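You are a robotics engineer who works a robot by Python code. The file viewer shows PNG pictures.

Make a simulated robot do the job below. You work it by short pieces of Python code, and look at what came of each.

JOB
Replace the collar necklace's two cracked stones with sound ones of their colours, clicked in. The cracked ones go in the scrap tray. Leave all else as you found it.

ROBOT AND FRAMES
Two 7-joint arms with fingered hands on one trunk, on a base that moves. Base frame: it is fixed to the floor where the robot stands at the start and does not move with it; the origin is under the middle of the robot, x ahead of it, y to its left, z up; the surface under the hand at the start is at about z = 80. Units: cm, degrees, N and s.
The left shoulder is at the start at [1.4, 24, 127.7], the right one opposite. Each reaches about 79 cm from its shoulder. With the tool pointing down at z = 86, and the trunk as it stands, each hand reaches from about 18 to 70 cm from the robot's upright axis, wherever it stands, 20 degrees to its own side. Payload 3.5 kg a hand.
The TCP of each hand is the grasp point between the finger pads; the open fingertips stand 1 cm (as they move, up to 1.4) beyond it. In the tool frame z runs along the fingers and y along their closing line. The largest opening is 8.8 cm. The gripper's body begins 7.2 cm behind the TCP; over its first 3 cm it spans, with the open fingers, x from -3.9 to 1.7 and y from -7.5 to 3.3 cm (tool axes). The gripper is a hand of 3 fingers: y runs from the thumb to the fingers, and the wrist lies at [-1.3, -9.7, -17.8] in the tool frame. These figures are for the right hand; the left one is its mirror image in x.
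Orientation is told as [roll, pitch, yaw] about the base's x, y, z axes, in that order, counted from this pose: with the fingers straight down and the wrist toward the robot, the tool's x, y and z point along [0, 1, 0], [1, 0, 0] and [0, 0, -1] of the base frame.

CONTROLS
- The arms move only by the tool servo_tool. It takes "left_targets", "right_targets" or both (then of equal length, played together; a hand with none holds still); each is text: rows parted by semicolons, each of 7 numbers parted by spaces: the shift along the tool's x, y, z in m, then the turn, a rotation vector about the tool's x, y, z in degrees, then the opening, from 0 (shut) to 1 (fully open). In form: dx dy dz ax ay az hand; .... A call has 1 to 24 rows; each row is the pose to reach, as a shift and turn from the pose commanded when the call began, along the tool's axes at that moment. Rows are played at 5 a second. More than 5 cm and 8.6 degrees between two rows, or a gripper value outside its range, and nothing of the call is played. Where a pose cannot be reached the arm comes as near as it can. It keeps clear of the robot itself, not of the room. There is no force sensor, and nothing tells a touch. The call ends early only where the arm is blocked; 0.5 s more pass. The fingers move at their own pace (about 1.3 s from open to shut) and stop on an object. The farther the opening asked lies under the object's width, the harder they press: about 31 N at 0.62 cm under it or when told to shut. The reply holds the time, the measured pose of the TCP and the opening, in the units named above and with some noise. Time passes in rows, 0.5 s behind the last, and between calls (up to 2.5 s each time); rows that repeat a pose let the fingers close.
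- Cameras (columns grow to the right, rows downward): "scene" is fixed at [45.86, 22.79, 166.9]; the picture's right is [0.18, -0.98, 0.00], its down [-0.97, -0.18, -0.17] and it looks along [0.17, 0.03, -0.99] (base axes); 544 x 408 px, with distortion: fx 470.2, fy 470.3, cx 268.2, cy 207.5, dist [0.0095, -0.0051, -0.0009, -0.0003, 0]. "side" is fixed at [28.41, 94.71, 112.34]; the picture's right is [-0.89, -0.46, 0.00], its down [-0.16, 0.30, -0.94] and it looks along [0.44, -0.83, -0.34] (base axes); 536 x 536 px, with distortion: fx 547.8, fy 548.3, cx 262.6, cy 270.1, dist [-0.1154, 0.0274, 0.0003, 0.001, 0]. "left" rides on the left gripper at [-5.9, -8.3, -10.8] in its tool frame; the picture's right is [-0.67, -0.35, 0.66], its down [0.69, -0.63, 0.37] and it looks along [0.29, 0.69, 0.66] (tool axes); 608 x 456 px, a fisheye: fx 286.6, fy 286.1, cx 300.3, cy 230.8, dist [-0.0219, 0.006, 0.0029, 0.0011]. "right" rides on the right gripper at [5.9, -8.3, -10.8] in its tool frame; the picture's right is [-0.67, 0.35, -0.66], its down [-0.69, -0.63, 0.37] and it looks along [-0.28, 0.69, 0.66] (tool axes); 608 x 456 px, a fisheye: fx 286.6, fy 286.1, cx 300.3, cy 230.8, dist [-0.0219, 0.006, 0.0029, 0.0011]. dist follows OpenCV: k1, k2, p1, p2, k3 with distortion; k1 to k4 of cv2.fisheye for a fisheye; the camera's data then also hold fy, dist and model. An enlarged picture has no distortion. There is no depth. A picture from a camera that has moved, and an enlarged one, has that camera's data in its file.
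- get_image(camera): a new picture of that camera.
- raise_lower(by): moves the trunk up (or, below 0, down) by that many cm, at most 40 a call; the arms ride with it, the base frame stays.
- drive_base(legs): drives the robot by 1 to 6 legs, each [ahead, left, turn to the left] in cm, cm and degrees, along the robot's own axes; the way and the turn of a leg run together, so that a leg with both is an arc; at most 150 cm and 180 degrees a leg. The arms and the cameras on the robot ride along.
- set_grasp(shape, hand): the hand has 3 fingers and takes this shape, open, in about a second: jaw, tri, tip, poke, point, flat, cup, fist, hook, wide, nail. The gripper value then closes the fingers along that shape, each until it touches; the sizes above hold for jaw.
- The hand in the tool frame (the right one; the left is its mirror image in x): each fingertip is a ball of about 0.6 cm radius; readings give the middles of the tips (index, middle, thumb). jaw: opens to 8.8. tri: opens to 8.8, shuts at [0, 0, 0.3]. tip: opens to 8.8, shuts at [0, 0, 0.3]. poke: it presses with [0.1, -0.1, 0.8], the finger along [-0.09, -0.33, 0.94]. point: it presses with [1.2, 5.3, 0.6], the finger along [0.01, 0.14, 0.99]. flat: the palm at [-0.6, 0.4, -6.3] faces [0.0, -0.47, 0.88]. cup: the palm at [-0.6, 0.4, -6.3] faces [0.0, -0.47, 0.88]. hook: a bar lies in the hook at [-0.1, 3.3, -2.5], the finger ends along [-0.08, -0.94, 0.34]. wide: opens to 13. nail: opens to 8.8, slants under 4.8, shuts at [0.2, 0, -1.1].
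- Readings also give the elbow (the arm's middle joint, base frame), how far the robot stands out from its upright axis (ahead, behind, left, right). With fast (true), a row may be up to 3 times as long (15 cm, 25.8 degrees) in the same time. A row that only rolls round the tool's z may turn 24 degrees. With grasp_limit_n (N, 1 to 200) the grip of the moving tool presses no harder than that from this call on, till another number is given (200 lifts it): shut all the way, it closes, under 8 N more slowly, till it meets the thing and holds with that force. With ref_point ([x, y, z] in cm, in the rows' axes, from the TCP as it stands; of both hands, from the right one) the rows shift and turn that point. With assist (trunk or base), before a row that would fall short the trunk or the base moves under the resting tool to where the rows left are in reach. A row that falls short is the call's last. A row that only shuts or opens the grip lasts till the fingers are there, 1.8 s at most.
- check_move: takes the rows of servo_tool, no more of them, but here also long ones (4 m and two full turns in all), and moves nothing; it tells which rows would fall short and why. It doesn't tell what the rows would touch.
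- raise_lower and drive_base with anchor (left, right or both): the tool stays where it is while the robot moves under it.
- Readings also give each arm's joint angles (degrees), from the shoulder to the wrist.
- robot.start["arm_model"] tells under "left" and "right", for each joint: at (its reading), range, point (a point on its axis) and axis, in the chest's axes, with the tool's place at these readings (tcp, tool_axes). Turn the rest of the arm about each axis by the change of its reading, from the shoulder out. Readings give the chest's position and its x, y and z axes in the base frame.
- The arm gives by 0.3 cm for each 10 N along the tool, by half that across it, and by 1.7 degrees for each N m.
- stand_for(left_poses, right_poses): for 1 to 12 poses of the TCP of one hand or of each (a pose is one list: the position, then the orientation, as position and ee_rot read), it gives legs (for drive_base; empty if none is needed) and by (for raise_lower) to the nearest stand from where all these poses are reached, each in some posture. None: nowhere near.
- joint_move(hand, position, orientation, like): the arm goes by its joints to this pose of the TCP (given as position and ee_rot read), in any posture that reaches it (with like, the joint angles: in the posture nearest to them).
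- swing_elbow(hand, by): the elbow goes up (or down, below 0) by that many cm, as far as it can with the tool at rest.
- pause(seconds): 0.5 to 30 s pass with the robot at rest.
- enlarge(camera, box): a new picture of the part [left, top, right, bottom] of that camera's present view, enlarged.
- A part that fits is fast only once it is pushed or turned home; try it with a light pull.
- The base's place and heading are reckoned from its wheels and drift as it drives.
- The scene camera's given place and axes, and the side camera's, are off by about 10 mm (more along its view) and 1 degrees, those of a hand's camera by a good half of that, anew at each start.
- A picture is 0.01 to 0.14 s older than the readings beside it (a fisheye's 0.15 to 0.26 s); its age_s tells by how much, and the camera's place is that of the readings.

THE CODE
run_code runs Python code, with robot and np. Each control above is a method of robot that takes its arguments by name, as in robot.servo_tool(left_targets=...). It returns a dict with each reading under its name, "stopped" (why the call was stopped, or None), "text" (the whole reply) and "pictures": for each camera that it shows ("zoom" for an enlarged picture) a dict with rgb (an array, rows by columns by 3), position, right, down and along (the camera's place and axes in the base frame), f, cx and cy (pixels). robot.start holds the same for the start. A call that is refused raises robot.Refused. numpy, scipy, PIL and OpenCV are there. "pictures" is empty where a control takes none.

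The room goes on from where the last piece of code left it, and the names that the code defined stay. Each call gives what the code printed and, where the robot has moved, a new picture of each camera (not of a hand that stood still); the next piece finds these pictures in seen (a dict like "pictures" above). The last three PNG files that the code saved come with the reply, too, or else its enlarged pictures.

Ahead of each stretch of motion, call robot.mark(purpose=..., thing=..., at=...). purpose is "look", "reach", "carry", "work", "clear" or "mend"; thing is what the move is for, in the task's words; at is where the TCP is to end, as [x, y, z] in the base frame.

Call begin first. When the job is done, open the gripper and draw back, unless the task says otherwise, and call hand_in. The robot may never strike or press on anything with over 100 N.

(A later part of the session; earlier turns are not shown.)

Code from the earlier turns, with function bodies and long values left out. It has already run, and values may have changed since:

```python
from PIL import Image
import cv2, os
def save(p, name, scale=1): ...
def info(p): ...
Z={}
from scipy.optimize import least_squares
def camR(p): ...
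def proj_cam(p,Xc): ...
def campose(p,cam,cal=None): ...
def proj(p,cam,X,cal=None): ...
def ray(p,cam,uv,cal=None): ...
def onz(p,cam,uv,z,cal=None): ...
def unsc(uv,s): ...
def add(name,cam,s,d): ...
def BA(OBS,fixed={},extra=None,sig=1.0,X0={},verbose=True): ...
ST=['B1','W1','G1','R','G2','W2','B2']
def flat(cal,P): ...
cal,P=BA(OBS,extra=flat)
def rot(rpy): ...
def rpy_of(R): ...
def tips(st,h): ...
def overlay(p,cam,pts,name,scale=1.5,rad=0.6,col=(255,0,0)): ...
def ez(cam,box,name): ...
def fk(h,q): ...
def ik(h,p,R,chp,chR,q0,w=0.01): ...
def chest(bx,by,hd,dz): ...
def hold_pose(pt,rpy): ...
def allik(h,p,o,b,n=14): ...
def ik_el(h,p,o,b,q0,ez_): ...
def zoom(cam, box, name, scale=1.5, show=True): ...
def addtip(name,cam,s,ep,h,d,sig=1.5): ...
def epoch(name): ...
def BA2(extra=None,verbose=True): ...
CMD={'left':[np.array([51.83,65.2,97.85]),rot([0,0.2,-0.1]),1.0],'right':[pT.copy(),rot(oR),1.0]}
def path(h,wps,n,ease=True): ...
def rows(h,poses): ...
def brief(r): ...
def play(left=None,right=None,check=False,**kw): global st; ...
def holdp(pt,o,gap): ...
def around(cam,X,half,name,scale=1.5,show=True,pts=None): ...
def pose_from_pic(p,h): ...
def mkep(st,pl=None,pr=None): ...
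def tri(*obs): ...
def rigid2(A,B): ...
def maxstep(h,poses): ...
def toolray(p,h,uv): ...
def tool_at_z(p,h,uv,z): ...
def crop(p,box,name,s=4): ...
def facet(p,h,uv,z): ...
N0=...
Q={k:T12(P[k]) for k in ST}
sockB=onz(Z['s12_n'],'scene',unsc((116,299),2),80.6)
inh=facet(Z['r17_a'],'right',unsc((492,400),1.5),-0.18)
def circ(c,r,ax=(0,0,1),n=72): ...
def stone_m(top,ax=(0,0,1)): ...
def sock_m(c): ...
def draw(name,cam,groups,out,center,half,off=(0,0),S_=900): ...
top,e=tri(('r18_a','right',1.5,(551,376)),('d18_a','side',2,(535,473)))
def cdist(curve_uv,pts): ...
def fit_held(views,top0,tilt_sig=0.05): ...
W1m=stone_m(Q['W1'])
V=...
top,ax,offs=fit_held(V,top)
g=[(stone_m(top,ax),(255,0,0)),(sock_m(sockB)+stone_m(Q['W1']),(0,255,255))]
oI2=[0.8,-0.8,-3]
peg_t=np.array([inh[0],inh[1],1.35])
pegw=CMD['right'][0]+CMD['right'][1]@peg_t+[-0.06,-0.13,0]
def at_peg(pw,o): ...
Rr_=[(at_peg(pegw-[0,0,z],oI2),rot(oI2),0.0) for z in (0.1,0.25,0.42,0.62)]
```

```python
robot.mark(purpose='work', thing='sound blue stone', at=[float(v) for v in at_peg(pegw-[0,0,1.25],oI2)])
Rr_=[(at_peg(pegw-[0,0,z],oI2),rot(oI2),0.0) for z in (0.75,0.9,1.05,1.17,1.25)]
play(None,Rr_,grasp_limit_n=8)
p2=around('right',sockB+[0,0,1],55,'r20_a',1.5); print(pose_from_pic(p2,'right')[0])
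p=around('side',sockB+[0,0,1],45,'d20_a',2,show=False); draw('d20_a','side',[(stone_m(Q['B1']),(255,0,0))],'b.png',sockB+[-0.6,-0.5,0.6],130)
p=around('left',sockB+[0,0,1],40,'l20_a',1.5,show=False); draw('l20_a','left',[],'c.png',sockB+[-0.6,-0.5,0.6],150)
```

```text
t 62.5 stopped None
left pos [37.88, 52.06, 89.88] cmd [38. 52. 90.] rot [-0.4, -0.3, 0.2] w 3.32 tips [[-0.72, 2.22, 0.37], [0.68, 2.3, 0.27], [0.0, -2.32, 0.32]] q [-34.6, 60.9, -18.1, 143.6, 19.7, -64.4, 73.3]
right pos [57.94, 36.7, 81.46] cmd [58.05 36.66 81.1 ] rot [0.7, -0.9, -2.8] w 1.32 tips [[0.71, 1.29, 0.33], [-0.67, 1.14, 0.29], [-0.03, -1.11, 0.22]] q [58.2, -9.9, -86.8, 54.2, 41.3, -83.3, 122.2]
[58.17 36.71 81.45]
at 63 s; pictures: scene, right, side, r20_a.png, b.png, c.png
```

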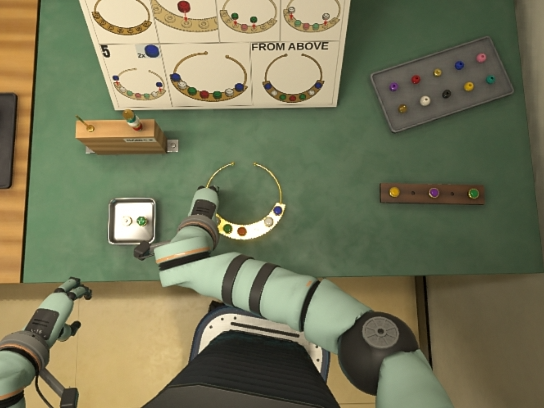

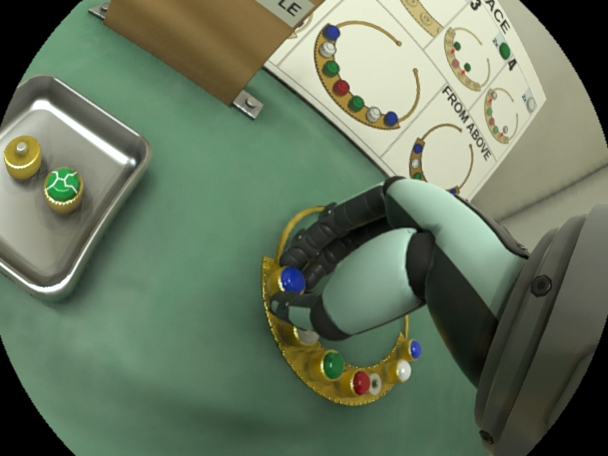

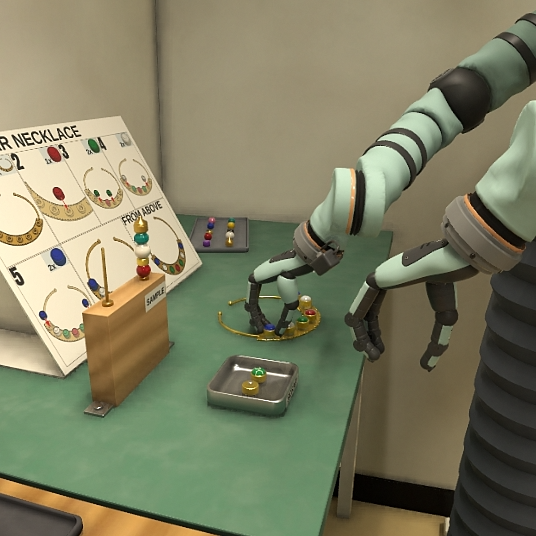

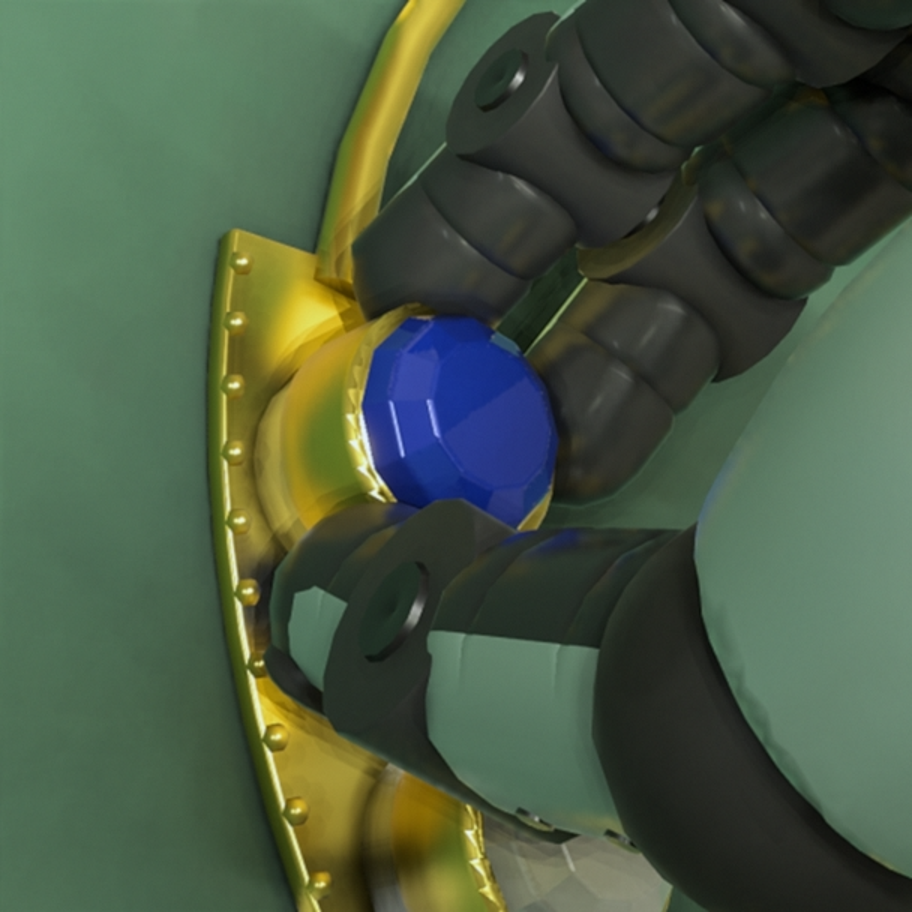

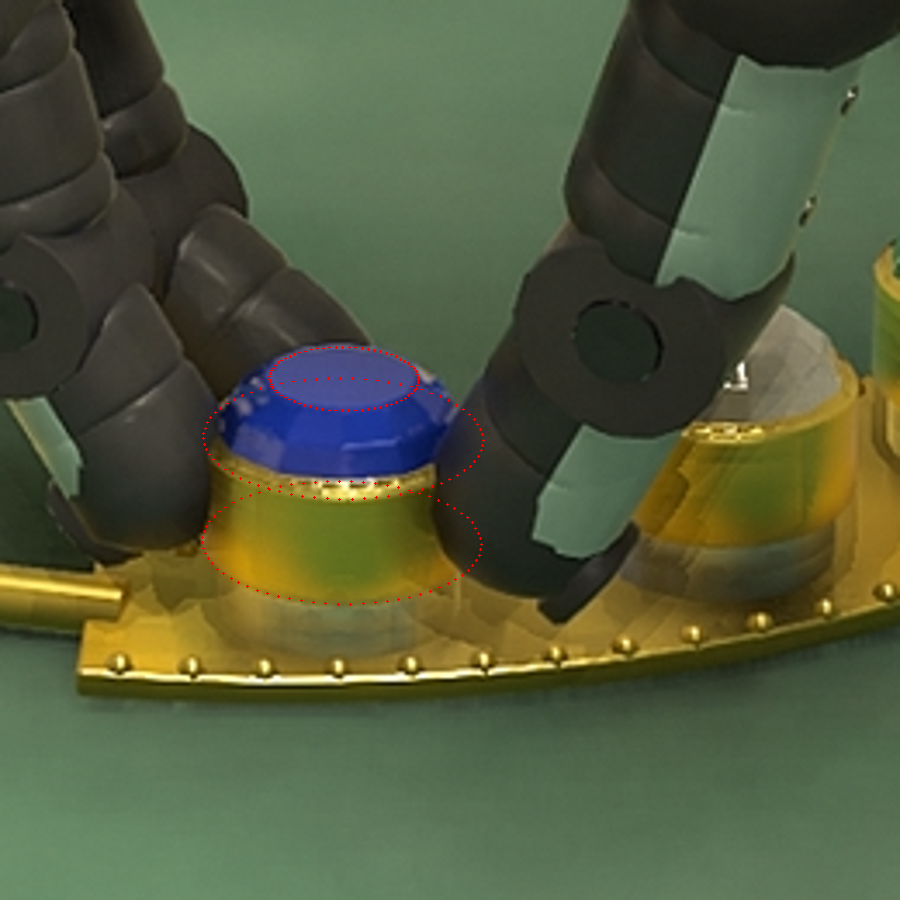

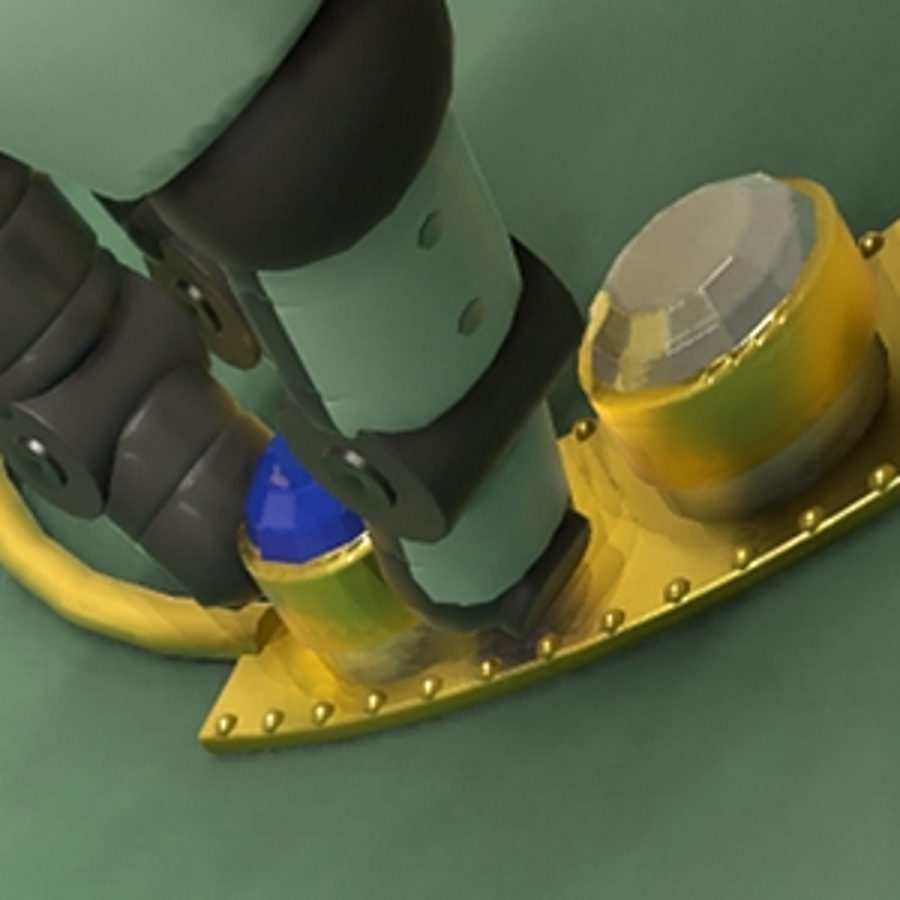

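```python
pP=CMD['right'][0].copy()
robot.mark(purpose='work', thing='sound blue stone (light pull)', at=[float(v) for v in pP+[0,0,0.72]])
play(None,[(pP+[0,0,z],rot(oI2),0.0) for z in (0.25,0.45,0.6,0.72)],grasp_limit_n=6)
p=around('side',sockB+[0,0,1],45,'d21_a',2); draw('d21_a','side',[(stone_m(Q['B1']),(255,0,0))],'b.png',sockB+[-0.6,-0.5,0.6],130)
```

```text
t 64.1 stopped None
left pos [37.82, 52.11, 89.96] cmd [38. 52. 90.] rot [-0.4, -0.3, 0.2] w 3.32 tips [[-0.72, 2.22, 0.37], [0.68, 2.3, 0.27], [0.0, -2.32, 0.32]] q [-34.6, 61.0, -18.1, 143.6, 19.7, -64.4, 73.4]
right pos [58.09, 36.57, 81.79] cmd [58.05 36.66 81.82] rot [0.6, -0.6, -2.9] w 1.07 tips [[0.69, 1.24, 0.4], [-0.67, 1.14, 0.29], [-0.03, -1.11, 0.22]] q [58.2, -9.2, -86.2, 55.7, 41.8, -84.6, 122.4]
at 64 s; pictures: scene, right, side, d21_a.png, b.png
```

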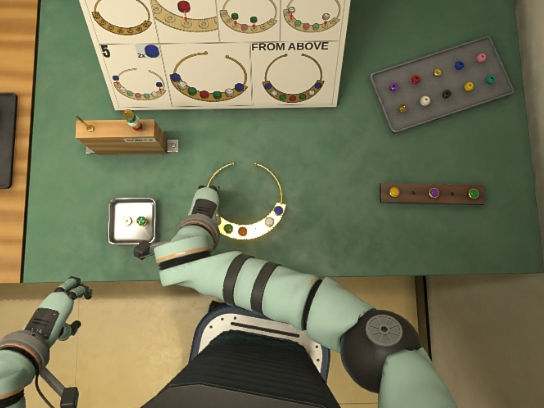

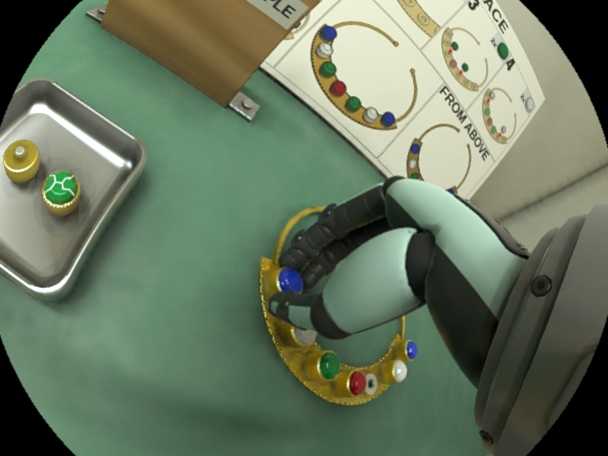

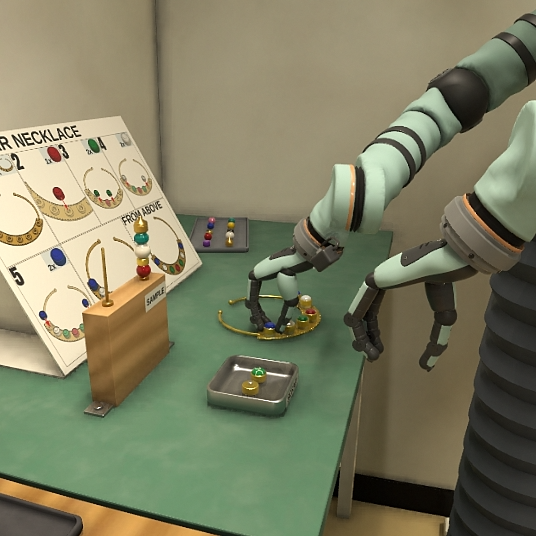

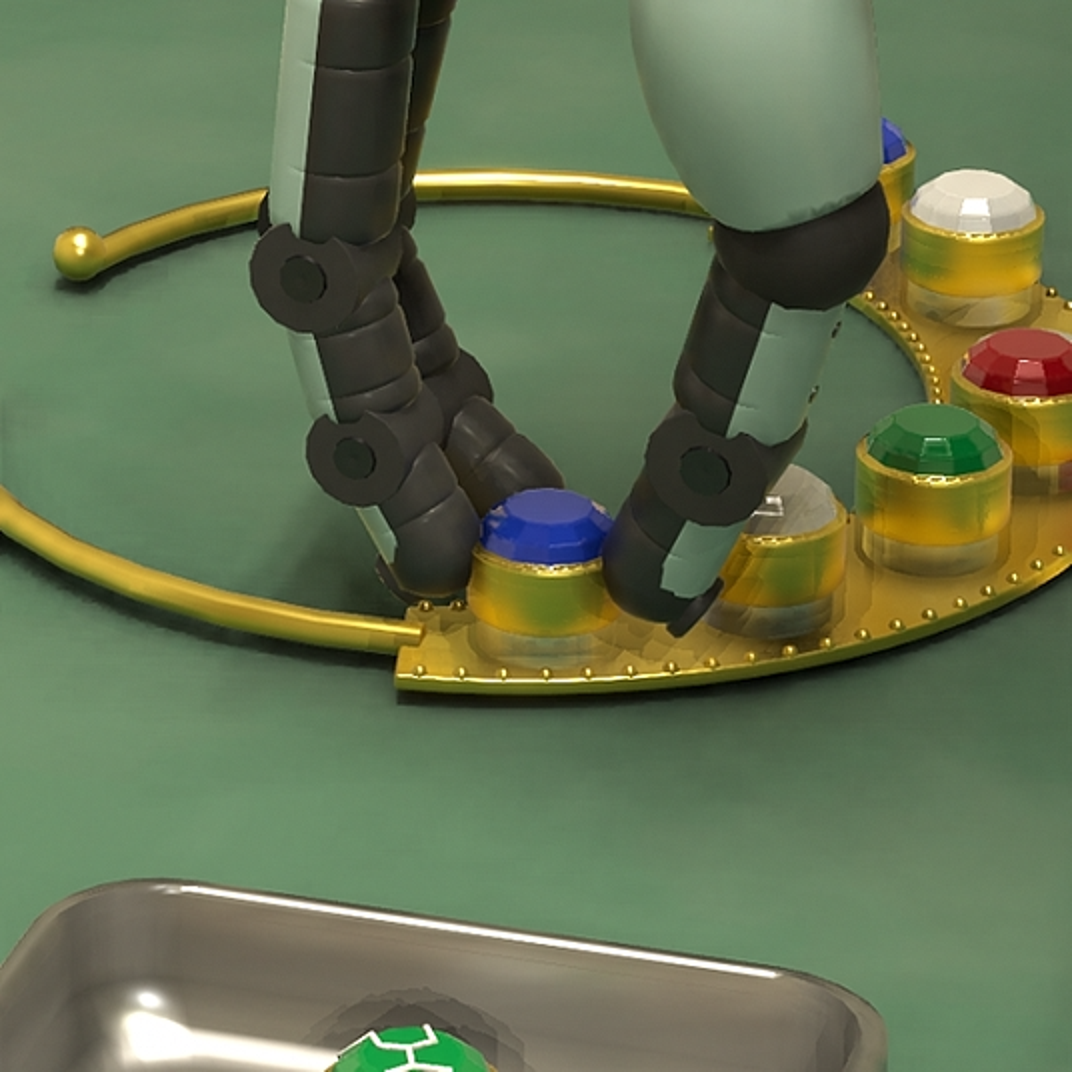

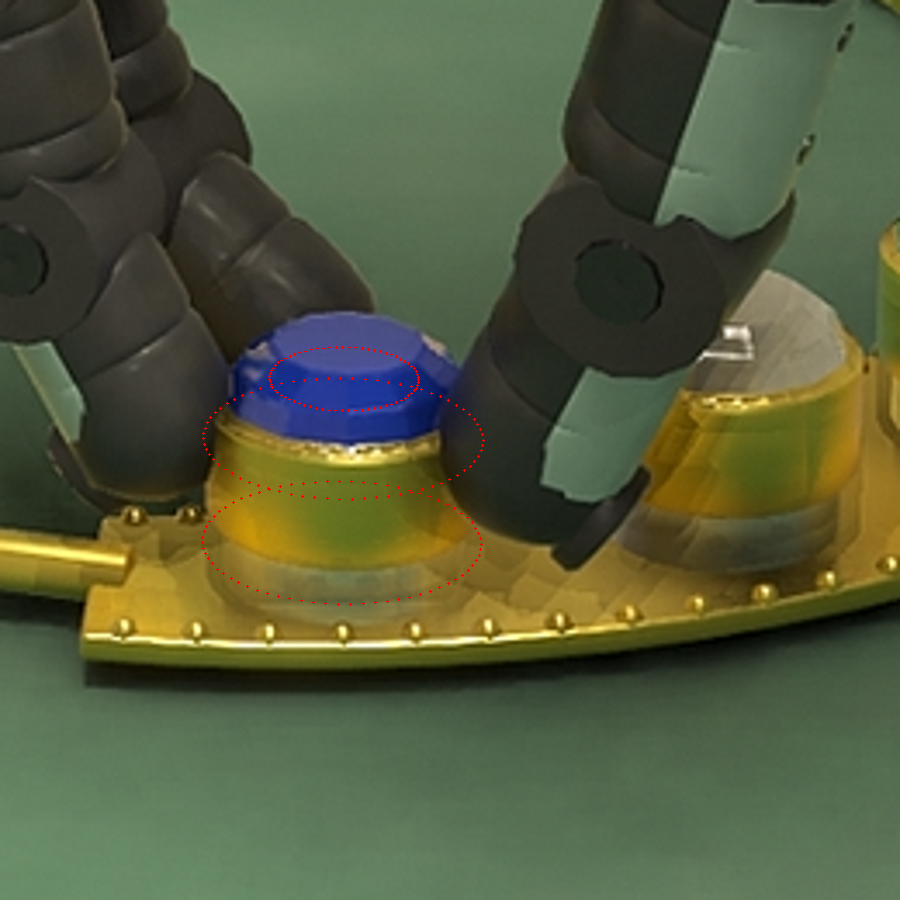

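```python
zoom('scene',[375,160,490,230],'s21_rack',2,show=False)
def blob(p,kind,near,rad):
    a=p['rgb'].astype(float); yy,xx=np.mgrid[:a.shape[0],:a.shape[1]]
    m=(a[...,1]>a[...,0]*1.6)&(a[...,1]>a[...,2]*1.3)&((xx-near[0])**2+(yy-near[1])**2<rad**2)
    return np.array([xx[m].mean(),yy[m].mean()]),m.sum()
b0=blob(Z['s0_rack'],'g',(469,199),30); b1=blob(Z['s21_rack'],'g',(469,199),30); print(b0,b1)
sG=P['sG']+onz(Z['s21_rack'],'scene',b1[0],81.8)-onz(Z['s0_rack'],'scene',b0[0],81.8); print(sG)
robot.mark(purpose='clear', thing='sound blue stone', at=[float(v) for v in pP+[0,0,0.4]])
pD=pP+[0,0,0.4]
r=play(None,[(pP+[0,0,0.55],rot(oI2),0.0),(pD,rot(oI2),0.0),(pD,rot(oI2),0.33)])
oS3=[0,-2,14]
pS3=np.r_[sG[:2],82.55]-rot(oS3)@[0.02,0.18,0]
if r['right_width']>2.4:
    Rr_=path('right',[(pD+[0,0,2.8],oI2,0.33),([63.5,14,88],[0,-2,6],0.33),(pS3+[-0.2,0.9,2.5],oS3,0.3),(pS3,oS3,0.28)],22)
    print(maxstep('right',Rr_))
    rc=play(None,Rr_,check=True)
    if 'every row is in reach' in rc['text']:
        robot.mark(purpose='reach', thing='sound green stone', at=[float(v) for v in pS3])
        play(None,Rr_)
        p2=around('right',sG,60,'r22_a',1.5)
        p=around('side',sG,45,'d22_a',2,show=False); crop(p,(150,150,400,360),'c.png')
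        zoom('scene',[198,185,289,253],'s22_n',2)
```

```text
(array([467.57, 198.77]), np.int64(1194)) (array([467.15, 196.91]), np.int64(1192))
[ 69.79 -10.42  82.04]
t 65.8 stopped None
left pos [37.81, 52.12, 89.96] cmd [38. 52. 90.] rot [-0.4, -0.3, 0.2] w 3.32 tips [[-0.72, 2.22, 0.37], [0.68, 2.3, 0.27], [0.0, -2.32, 0.32]] q [-34.6, 61.0, -18.1, 143.6, 19.7, -64.4, 73.4]
right pos [58.08, 36.61, 81.65] cmd [58.05 36.66 81.5 ] rot [0.6, -0.7, -2.9] w 2.81 tips [[0.71, 2.03, 0.34], [-0.73, 2.04, 0.25], [-0.01, -2.18, 0.31]] q [58.0, -9.5, -86.4, 55.0, 41.4, -84.0, 122.2]
(np.float64(4.719232706448492), np.float64(1.8174938977253894))
every row is in reach
right fingertips at the last pose, as now bent (base frame): [[71.4, -9.3, 82.3], [71.8, -10.7, 82.3], [67.6, -11.0, 82.2]]
t 70.7 stopped None
left pos [37.89, 52.14, 89.85] cmd [38. 52. 90.] rot [-0.3, -0.1, 0.2] w 3.32 tips [[-0.72, 2.22, 0.37], [0.68, 2.3, 0.27], [0.0, -2.32, 0.32]] q [-34.7, 61.0, -18.1, 143.4, 19.6, -64.0, 73.3]
right pos [69.66, -10.51, 82.7] cmd [ 69.62 -10.48  82.54] rot [0.1, -1.9, 13.8] w 2.52 tips [[0.67, 1.79, 0.28], [-0.69, 1.9, 0.28], [-0.03, -1.93, 0.31]] q [58.7, 57.6, -98.2, 74.5, 38.2, -15.0, 70.6]
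at 71 s; pictures: scene, right, side, r22_a.png, c.png, s22_n.png
```

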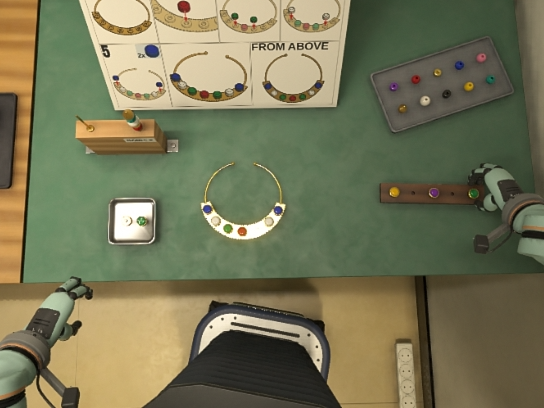

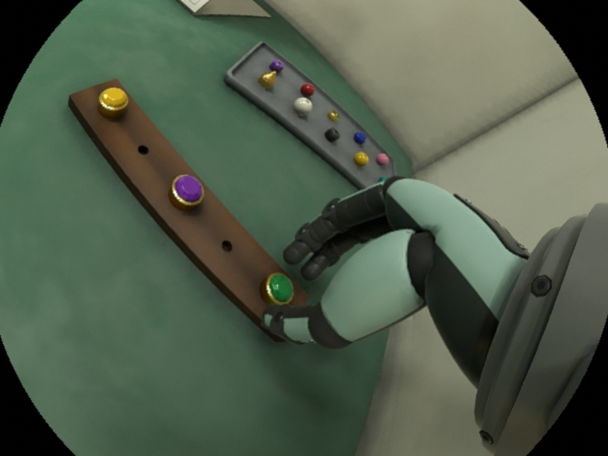

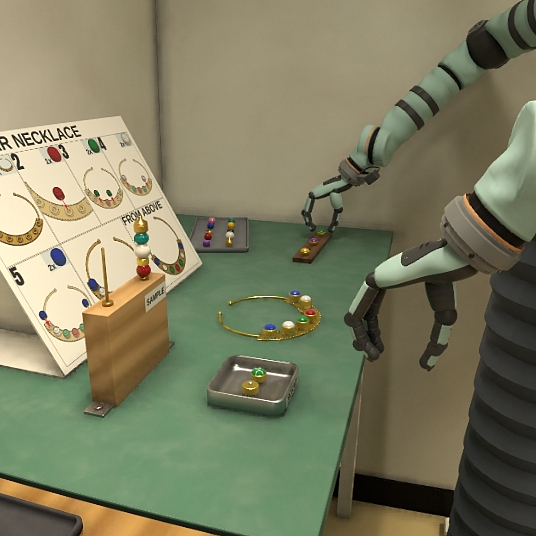

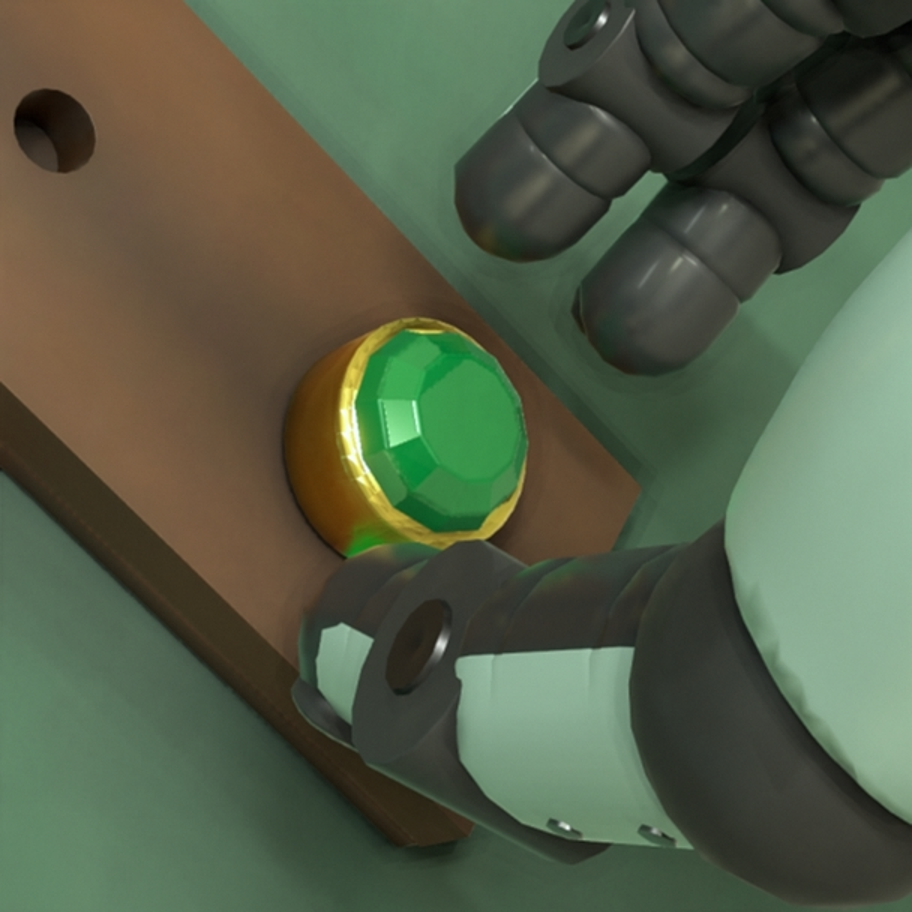

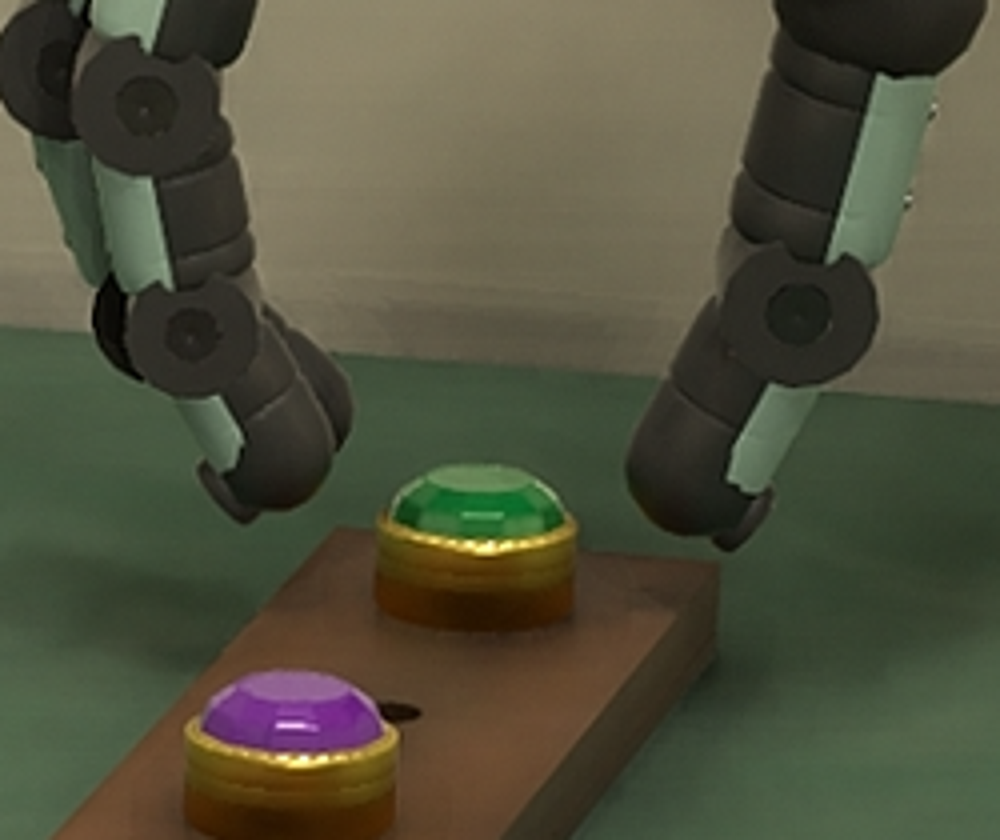

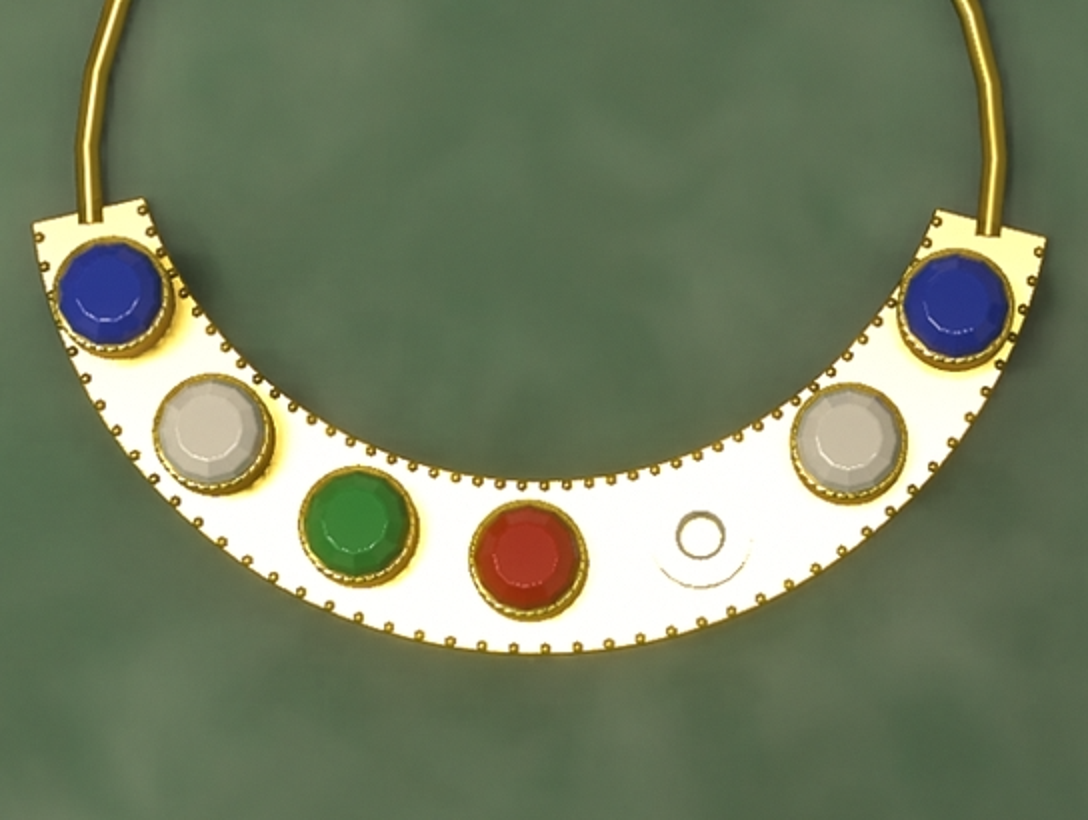

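```python
s_t=tool_at_z(Z['r22_a'],'right',unsc((467,417),1.5),0.55); print(s_t)
d=np.clip(s_t[:2]-[0.02,0.16],-0.15,0.15)
pS4=pS3+rot(oS3)@[d[0],d[1]*0.5,0]; pS4[2]=81.74
robot.mark(purpose='reach', thing='sound green stone', at=[float(v) for v in pS4])
Rr_=[(pS4+[0,0,z],rot(oS3),0.225) for z in (0.6,0.35,0.14,0.0)]+[(pS4,rot(oS3),0.0)]
play(None,Rr_,grasp_limit_n=5)
p2=around('right',sG,60,'r23_a',1.5)
p=around('side',sG,45,'d23_a',2,show=False); crop(p,(150,150,400,360),'c.png')
```

```text
[0.12 0.06 0.55]
t 72.5 stopped None
left pos [37.85, 52.17, 89.84] cmd [38. 52. 90.] rot [-0.3, -0.2, 0.2] w 3.32 tips [[-0.72, 2.22, 0.37], [0.68, 2.3, 0.27], [0.0, -2.32, 0.32]] q [-34.7, 61.0, -18.1, 143.3, 19.6, -64.0, 73.3]
right pos [69.52, -10.4, 81.88] cmd [ 69.55 -10.4   81.74] rot [0.1, -1.9, 13.8] w 1.27 tips [[0.69, 1.28, 0.18], [-0.65, 1.18, 0.32], [-0.03, -1.27, 0.18]] q [57.7, 56.6, -97.6, 73.1, 37.5, -14.5, 70.4]
at 72 s; pictures: scene, right, side, r23_a.png, c.png
```

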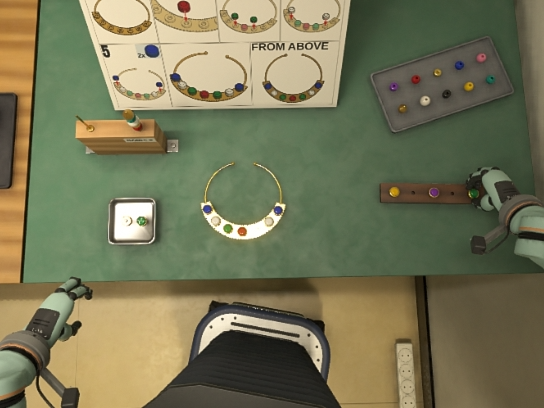

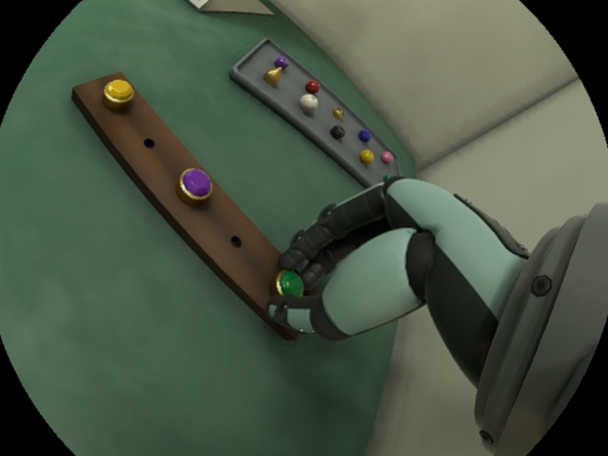

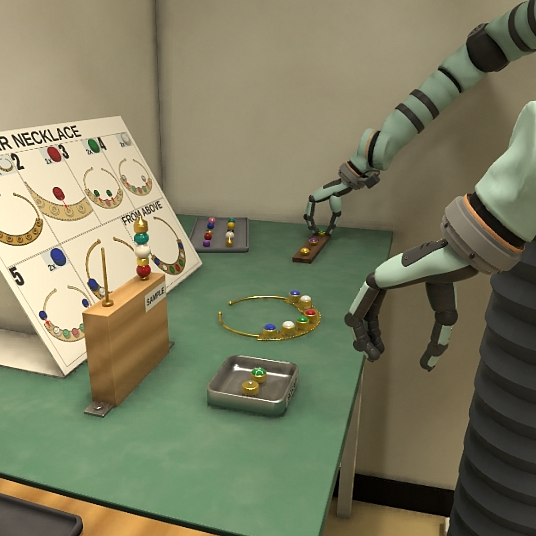

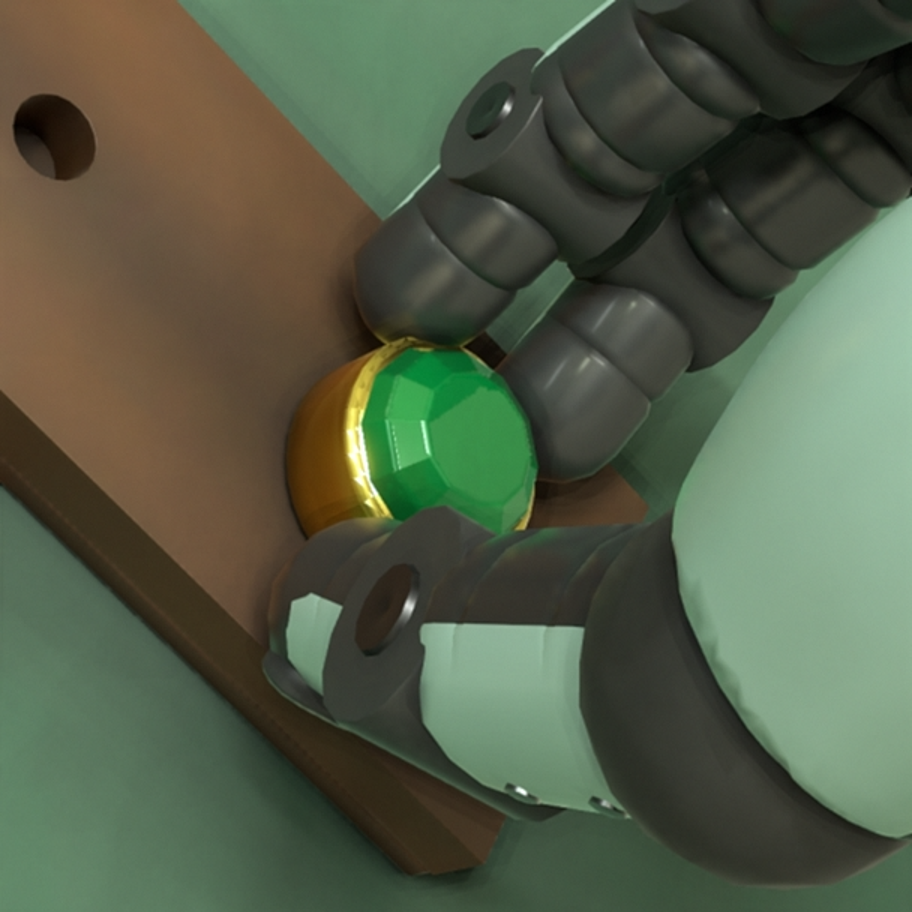

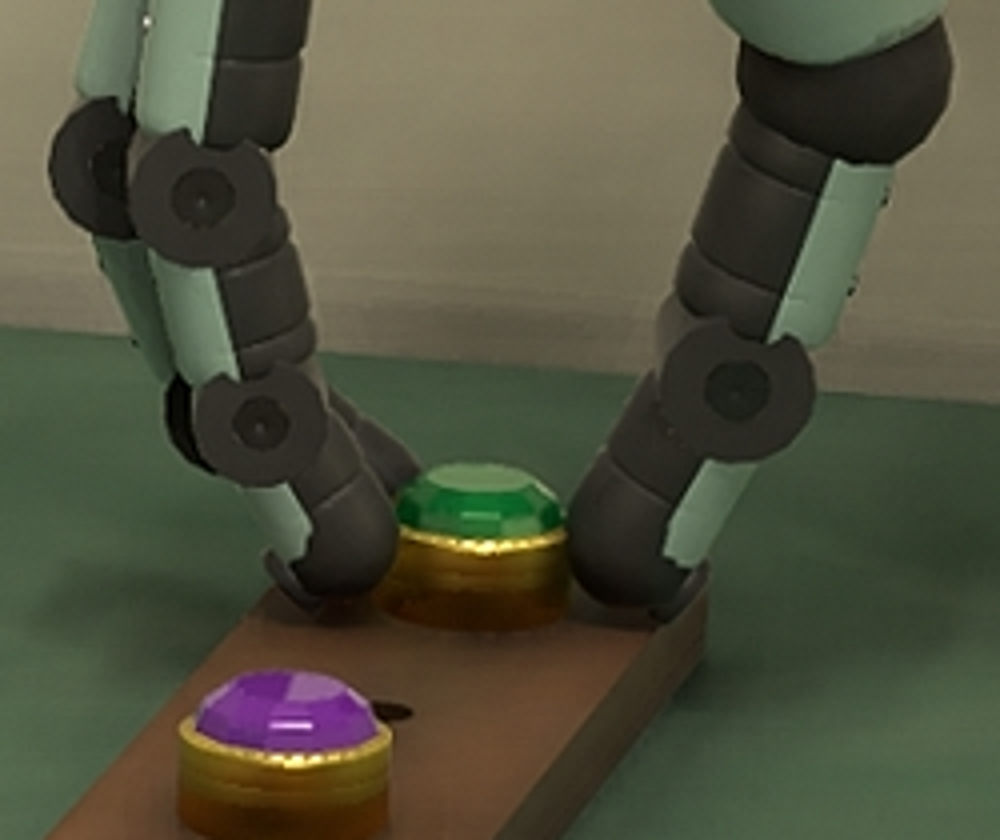

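```python
robot.mark(purpose='carry', thing='sound green stone', at=[float(v) for v in pS4+[0,0,1.6]])
play(None,[(pS4+[0,0,z],rot(oS3),0.0) for z in (0.2,0.5,0.85,1.25,1.6)])
p2=around('right',sG+[0,0,1.2],60,'r24_a',1.5)
p=around('side',sG,45,'d24_a',2,show=False); crop(p,(150,130,400,340),'c.png')
zoom('side',[255,270,345,360],'d24_n',2)
```

```text
t 73.8 stopped None
left pos [37.9, 52.15, 89.83] cmd [38. 52. 90.] rot [-0.3, -0.1, 0.2] w 3.32 tips [[-0.72, 2.22, 0.37], [0.68, 2.3, 0.27], [0.0, -2.32, 0.32]] q [-34.6, 60.9, -18.3, 143.2, 19.5, -63.9, 73.2]
right pos [69.55, -10.5, 83.39] cmd [ 69.55 -10.4   83.34] rot [0.1, -1.9, 13.8] w 1.13 tips [[0.68, 1.26, 0.38], [-0.7, 1.23, 0.48], [0.04, -1.22, 0.2]] q [60.3, 58.4, -99.9, 76.1, 36.5, -15.2, 73.7]
at 74 s; pictures: scene, right, side, r24_a.png, c.png, d24_n.png
```

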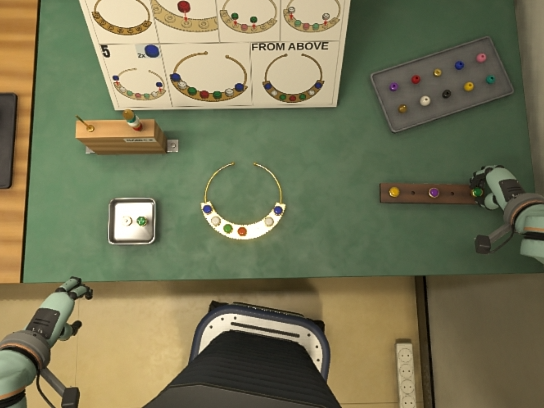

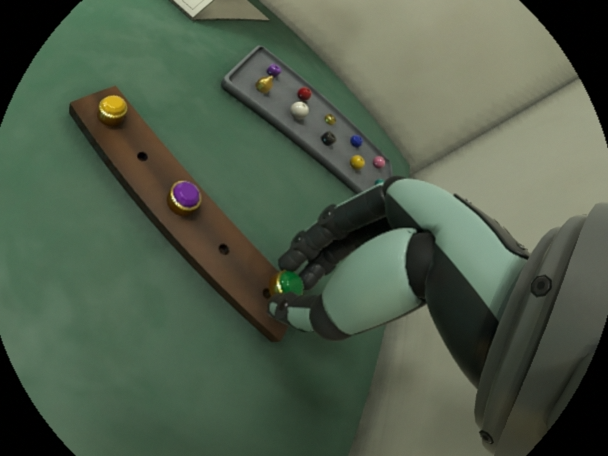

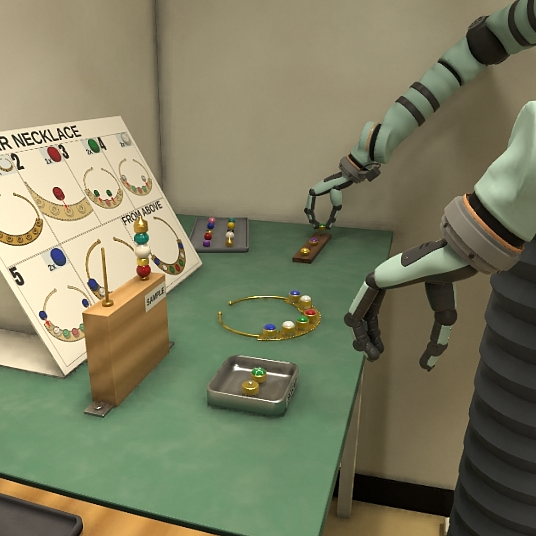

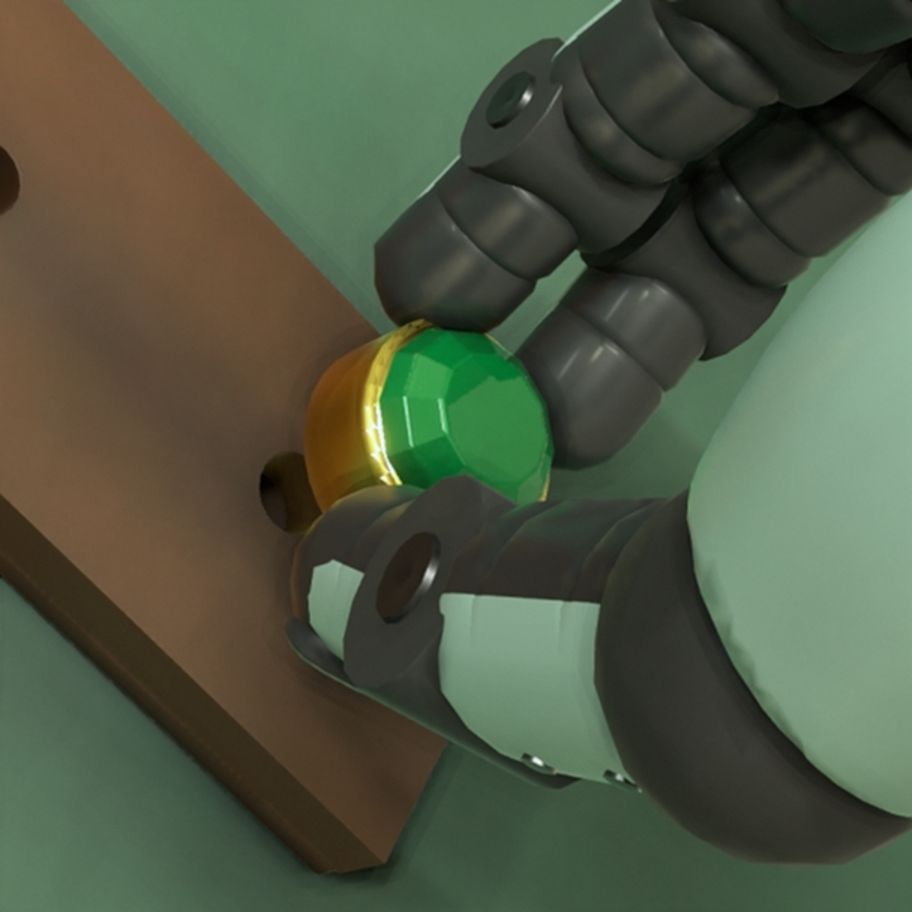

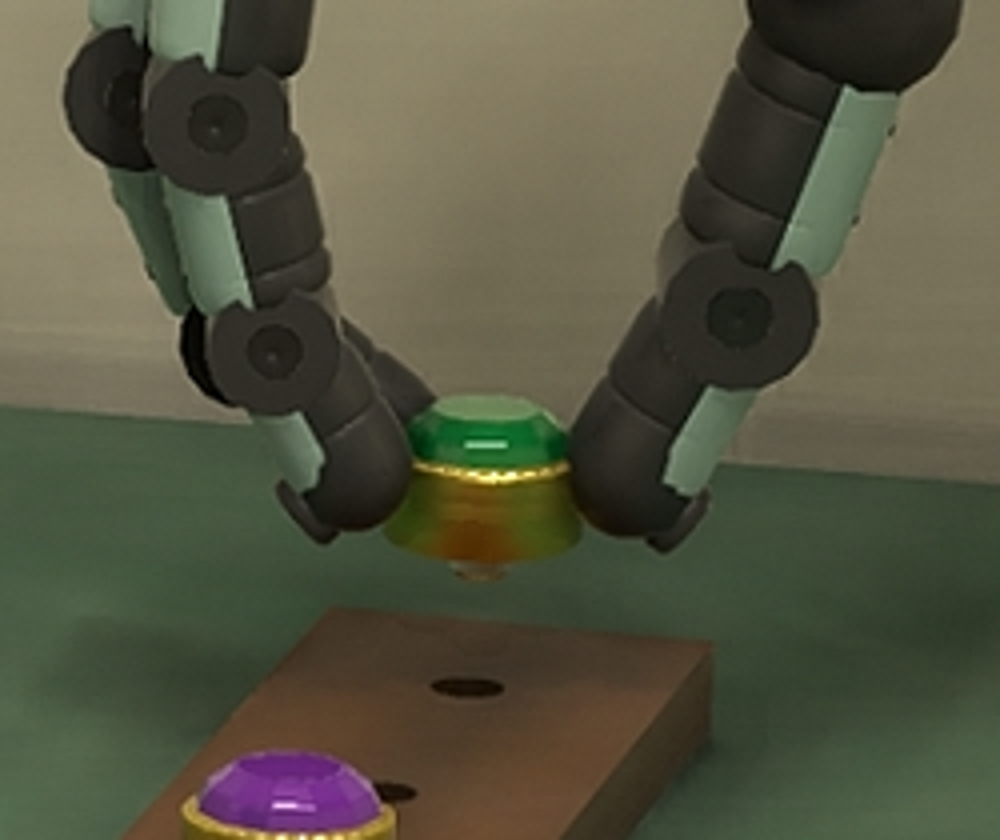

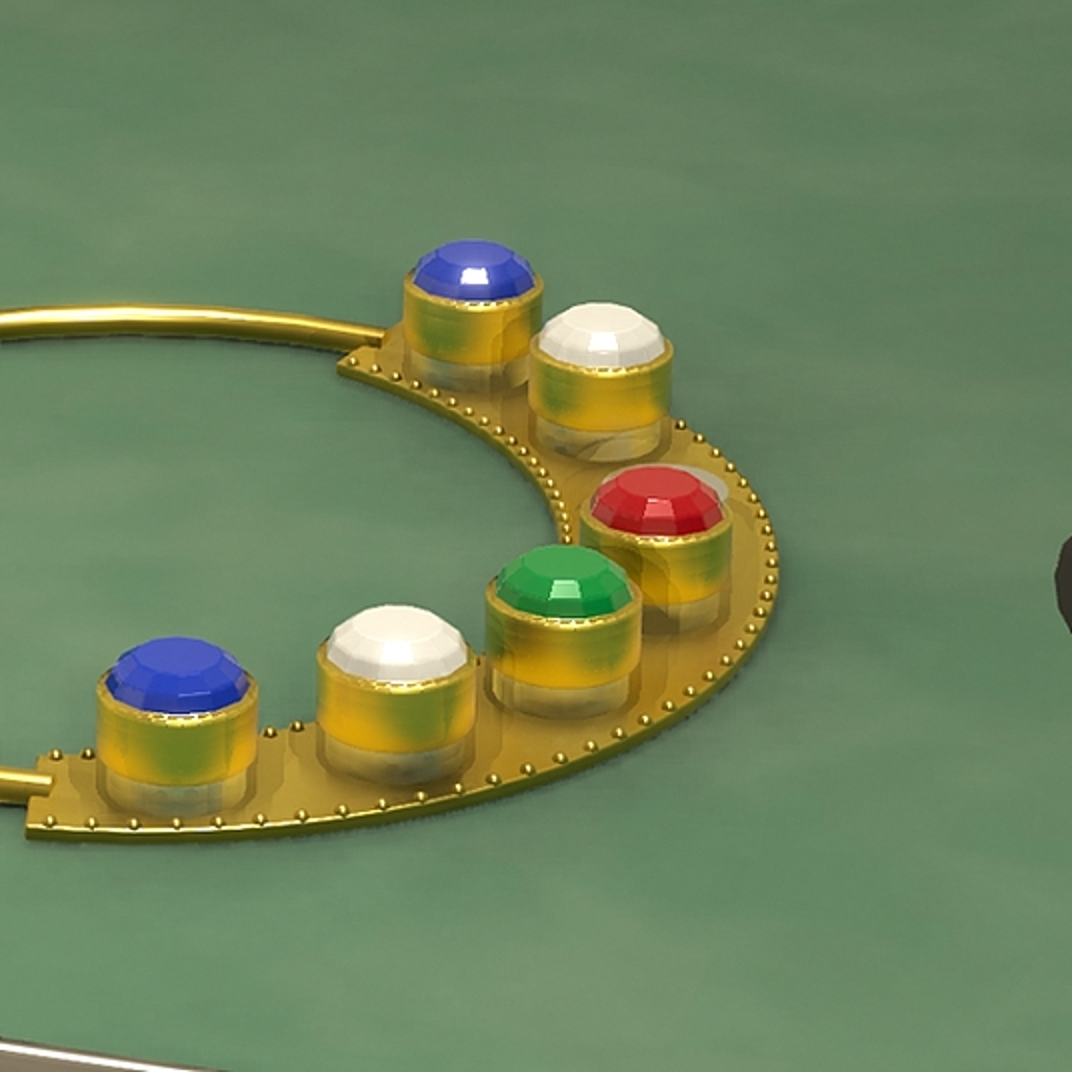

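```python
sockG=onz(Z['s22_n'],'scene',unsc((700,535),2),80.6)
N22={k:onz(Z['s22_n'],'scene',unsc(uv,2),81.81) for k,uv in dict(W1=(208,426),G1=(356,521),R=(527,554),W2=(849,437),B2=(956,302)).items()}
T22=rigid2([N0[k] for k in N22],[N22[k] for k in N22]); Q={k:T22(P[k]) for k in ST}; print(sockG,Q['G2'])
inh=tool_at_z(Z['r24_a'],'right',unsc((495,425),1.5),-0.15); print(inh)
oJ=[0,-1.5,27]
pJ=np.r_[sockG[:2],80.6+0.4+1.53]-rot(oJ)@inh
Rr_=path('right',[([69.2,-8.5,86],oS3,0),([62.5,10,87.3],[0,-2,21],0),(pJ+[0.2,-0.6,2.6],oJ,0),(pJ,oJ,0)],20)
print(pJ,maxstep('right',Rr_))
r=play(None,Rr_,check=True)
if 'every row is in reach' in r['text']:
    robot.mark(purpose='carry', thing='sound green stone', at=[float(v) for v in pJ])
    play(None,Rr_)
    around('right',sockG+[0,0,1],60,'r25_a',1.5,show=False)
    around('side',sockG+[0,0,1],45,'d25_a',2,show=False)
    around('left',sockG+[0,0,1],40,'l25_a',1.5,show=False)
    g=[(stone_m(np.r_[sockG[:2],82.53]),(255,0,0)),(sock_m(sockG)+stone_m(Q['R'])+stone_m(Q['W2']),(0,255,255))]
    print(draw('r25_a','right',g,'a.png',sockG+[0,0,1],300),draw('d25_a','side',g,'b.png',sockG+[0,0,0.8],130),draw('l25_a','left',g,'c.png',sockG+[0,0,0.8],200))
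```

```text
turn 1.372112764523406 res 0.022798505151765625
[56.35 27.32 80.6 ] [56.36 27.32 81.82]
[-0.02  0.13 -0.15]
[56.23 27.28 82.38] (np.float64(4.002957648992788), np.float64(1.579515774186885))
every row is in reach
right fingertips at the last pose, as now bent (base frame): [[57.0, 28.4, 82.0], [57.6, 27.2, 82.0], [55.2, 26.7, 82.2]]
t 78.1 stopped None
left pos [37.98, 52.15, 89.85] cmd [38. 52. 90.] rot [-0.3, -0.3, 0.2] w 3.32 tips [[-0.72, 2.22, 0.37], [0.68, 2.3, 0.27], [0.0, -2.32, 0.32]] q [-34.7, 60.9, -18.1, 143.4, 19.6, -64.2, 73.3]
right pos [56.22, 27.24, 82.5] cmd [56.23 27.28 82.38] rot [0.2, -1.4, 26.9] w 1.14 tips [[0.68, 1.26, 0.38], [-0.72, 1.11, 0.29], [0.04, -1.22, 0.2]] q [57.5, 19.2, -92.3, 89.9, 33.2, -67.2, 100.3]
(15, -14, 1.5) (137, 150, 3.4615384615384617) (56, 176, 2.25)
at 78 s; pictures: scene, right, side, a.png, b.png, c.png
```

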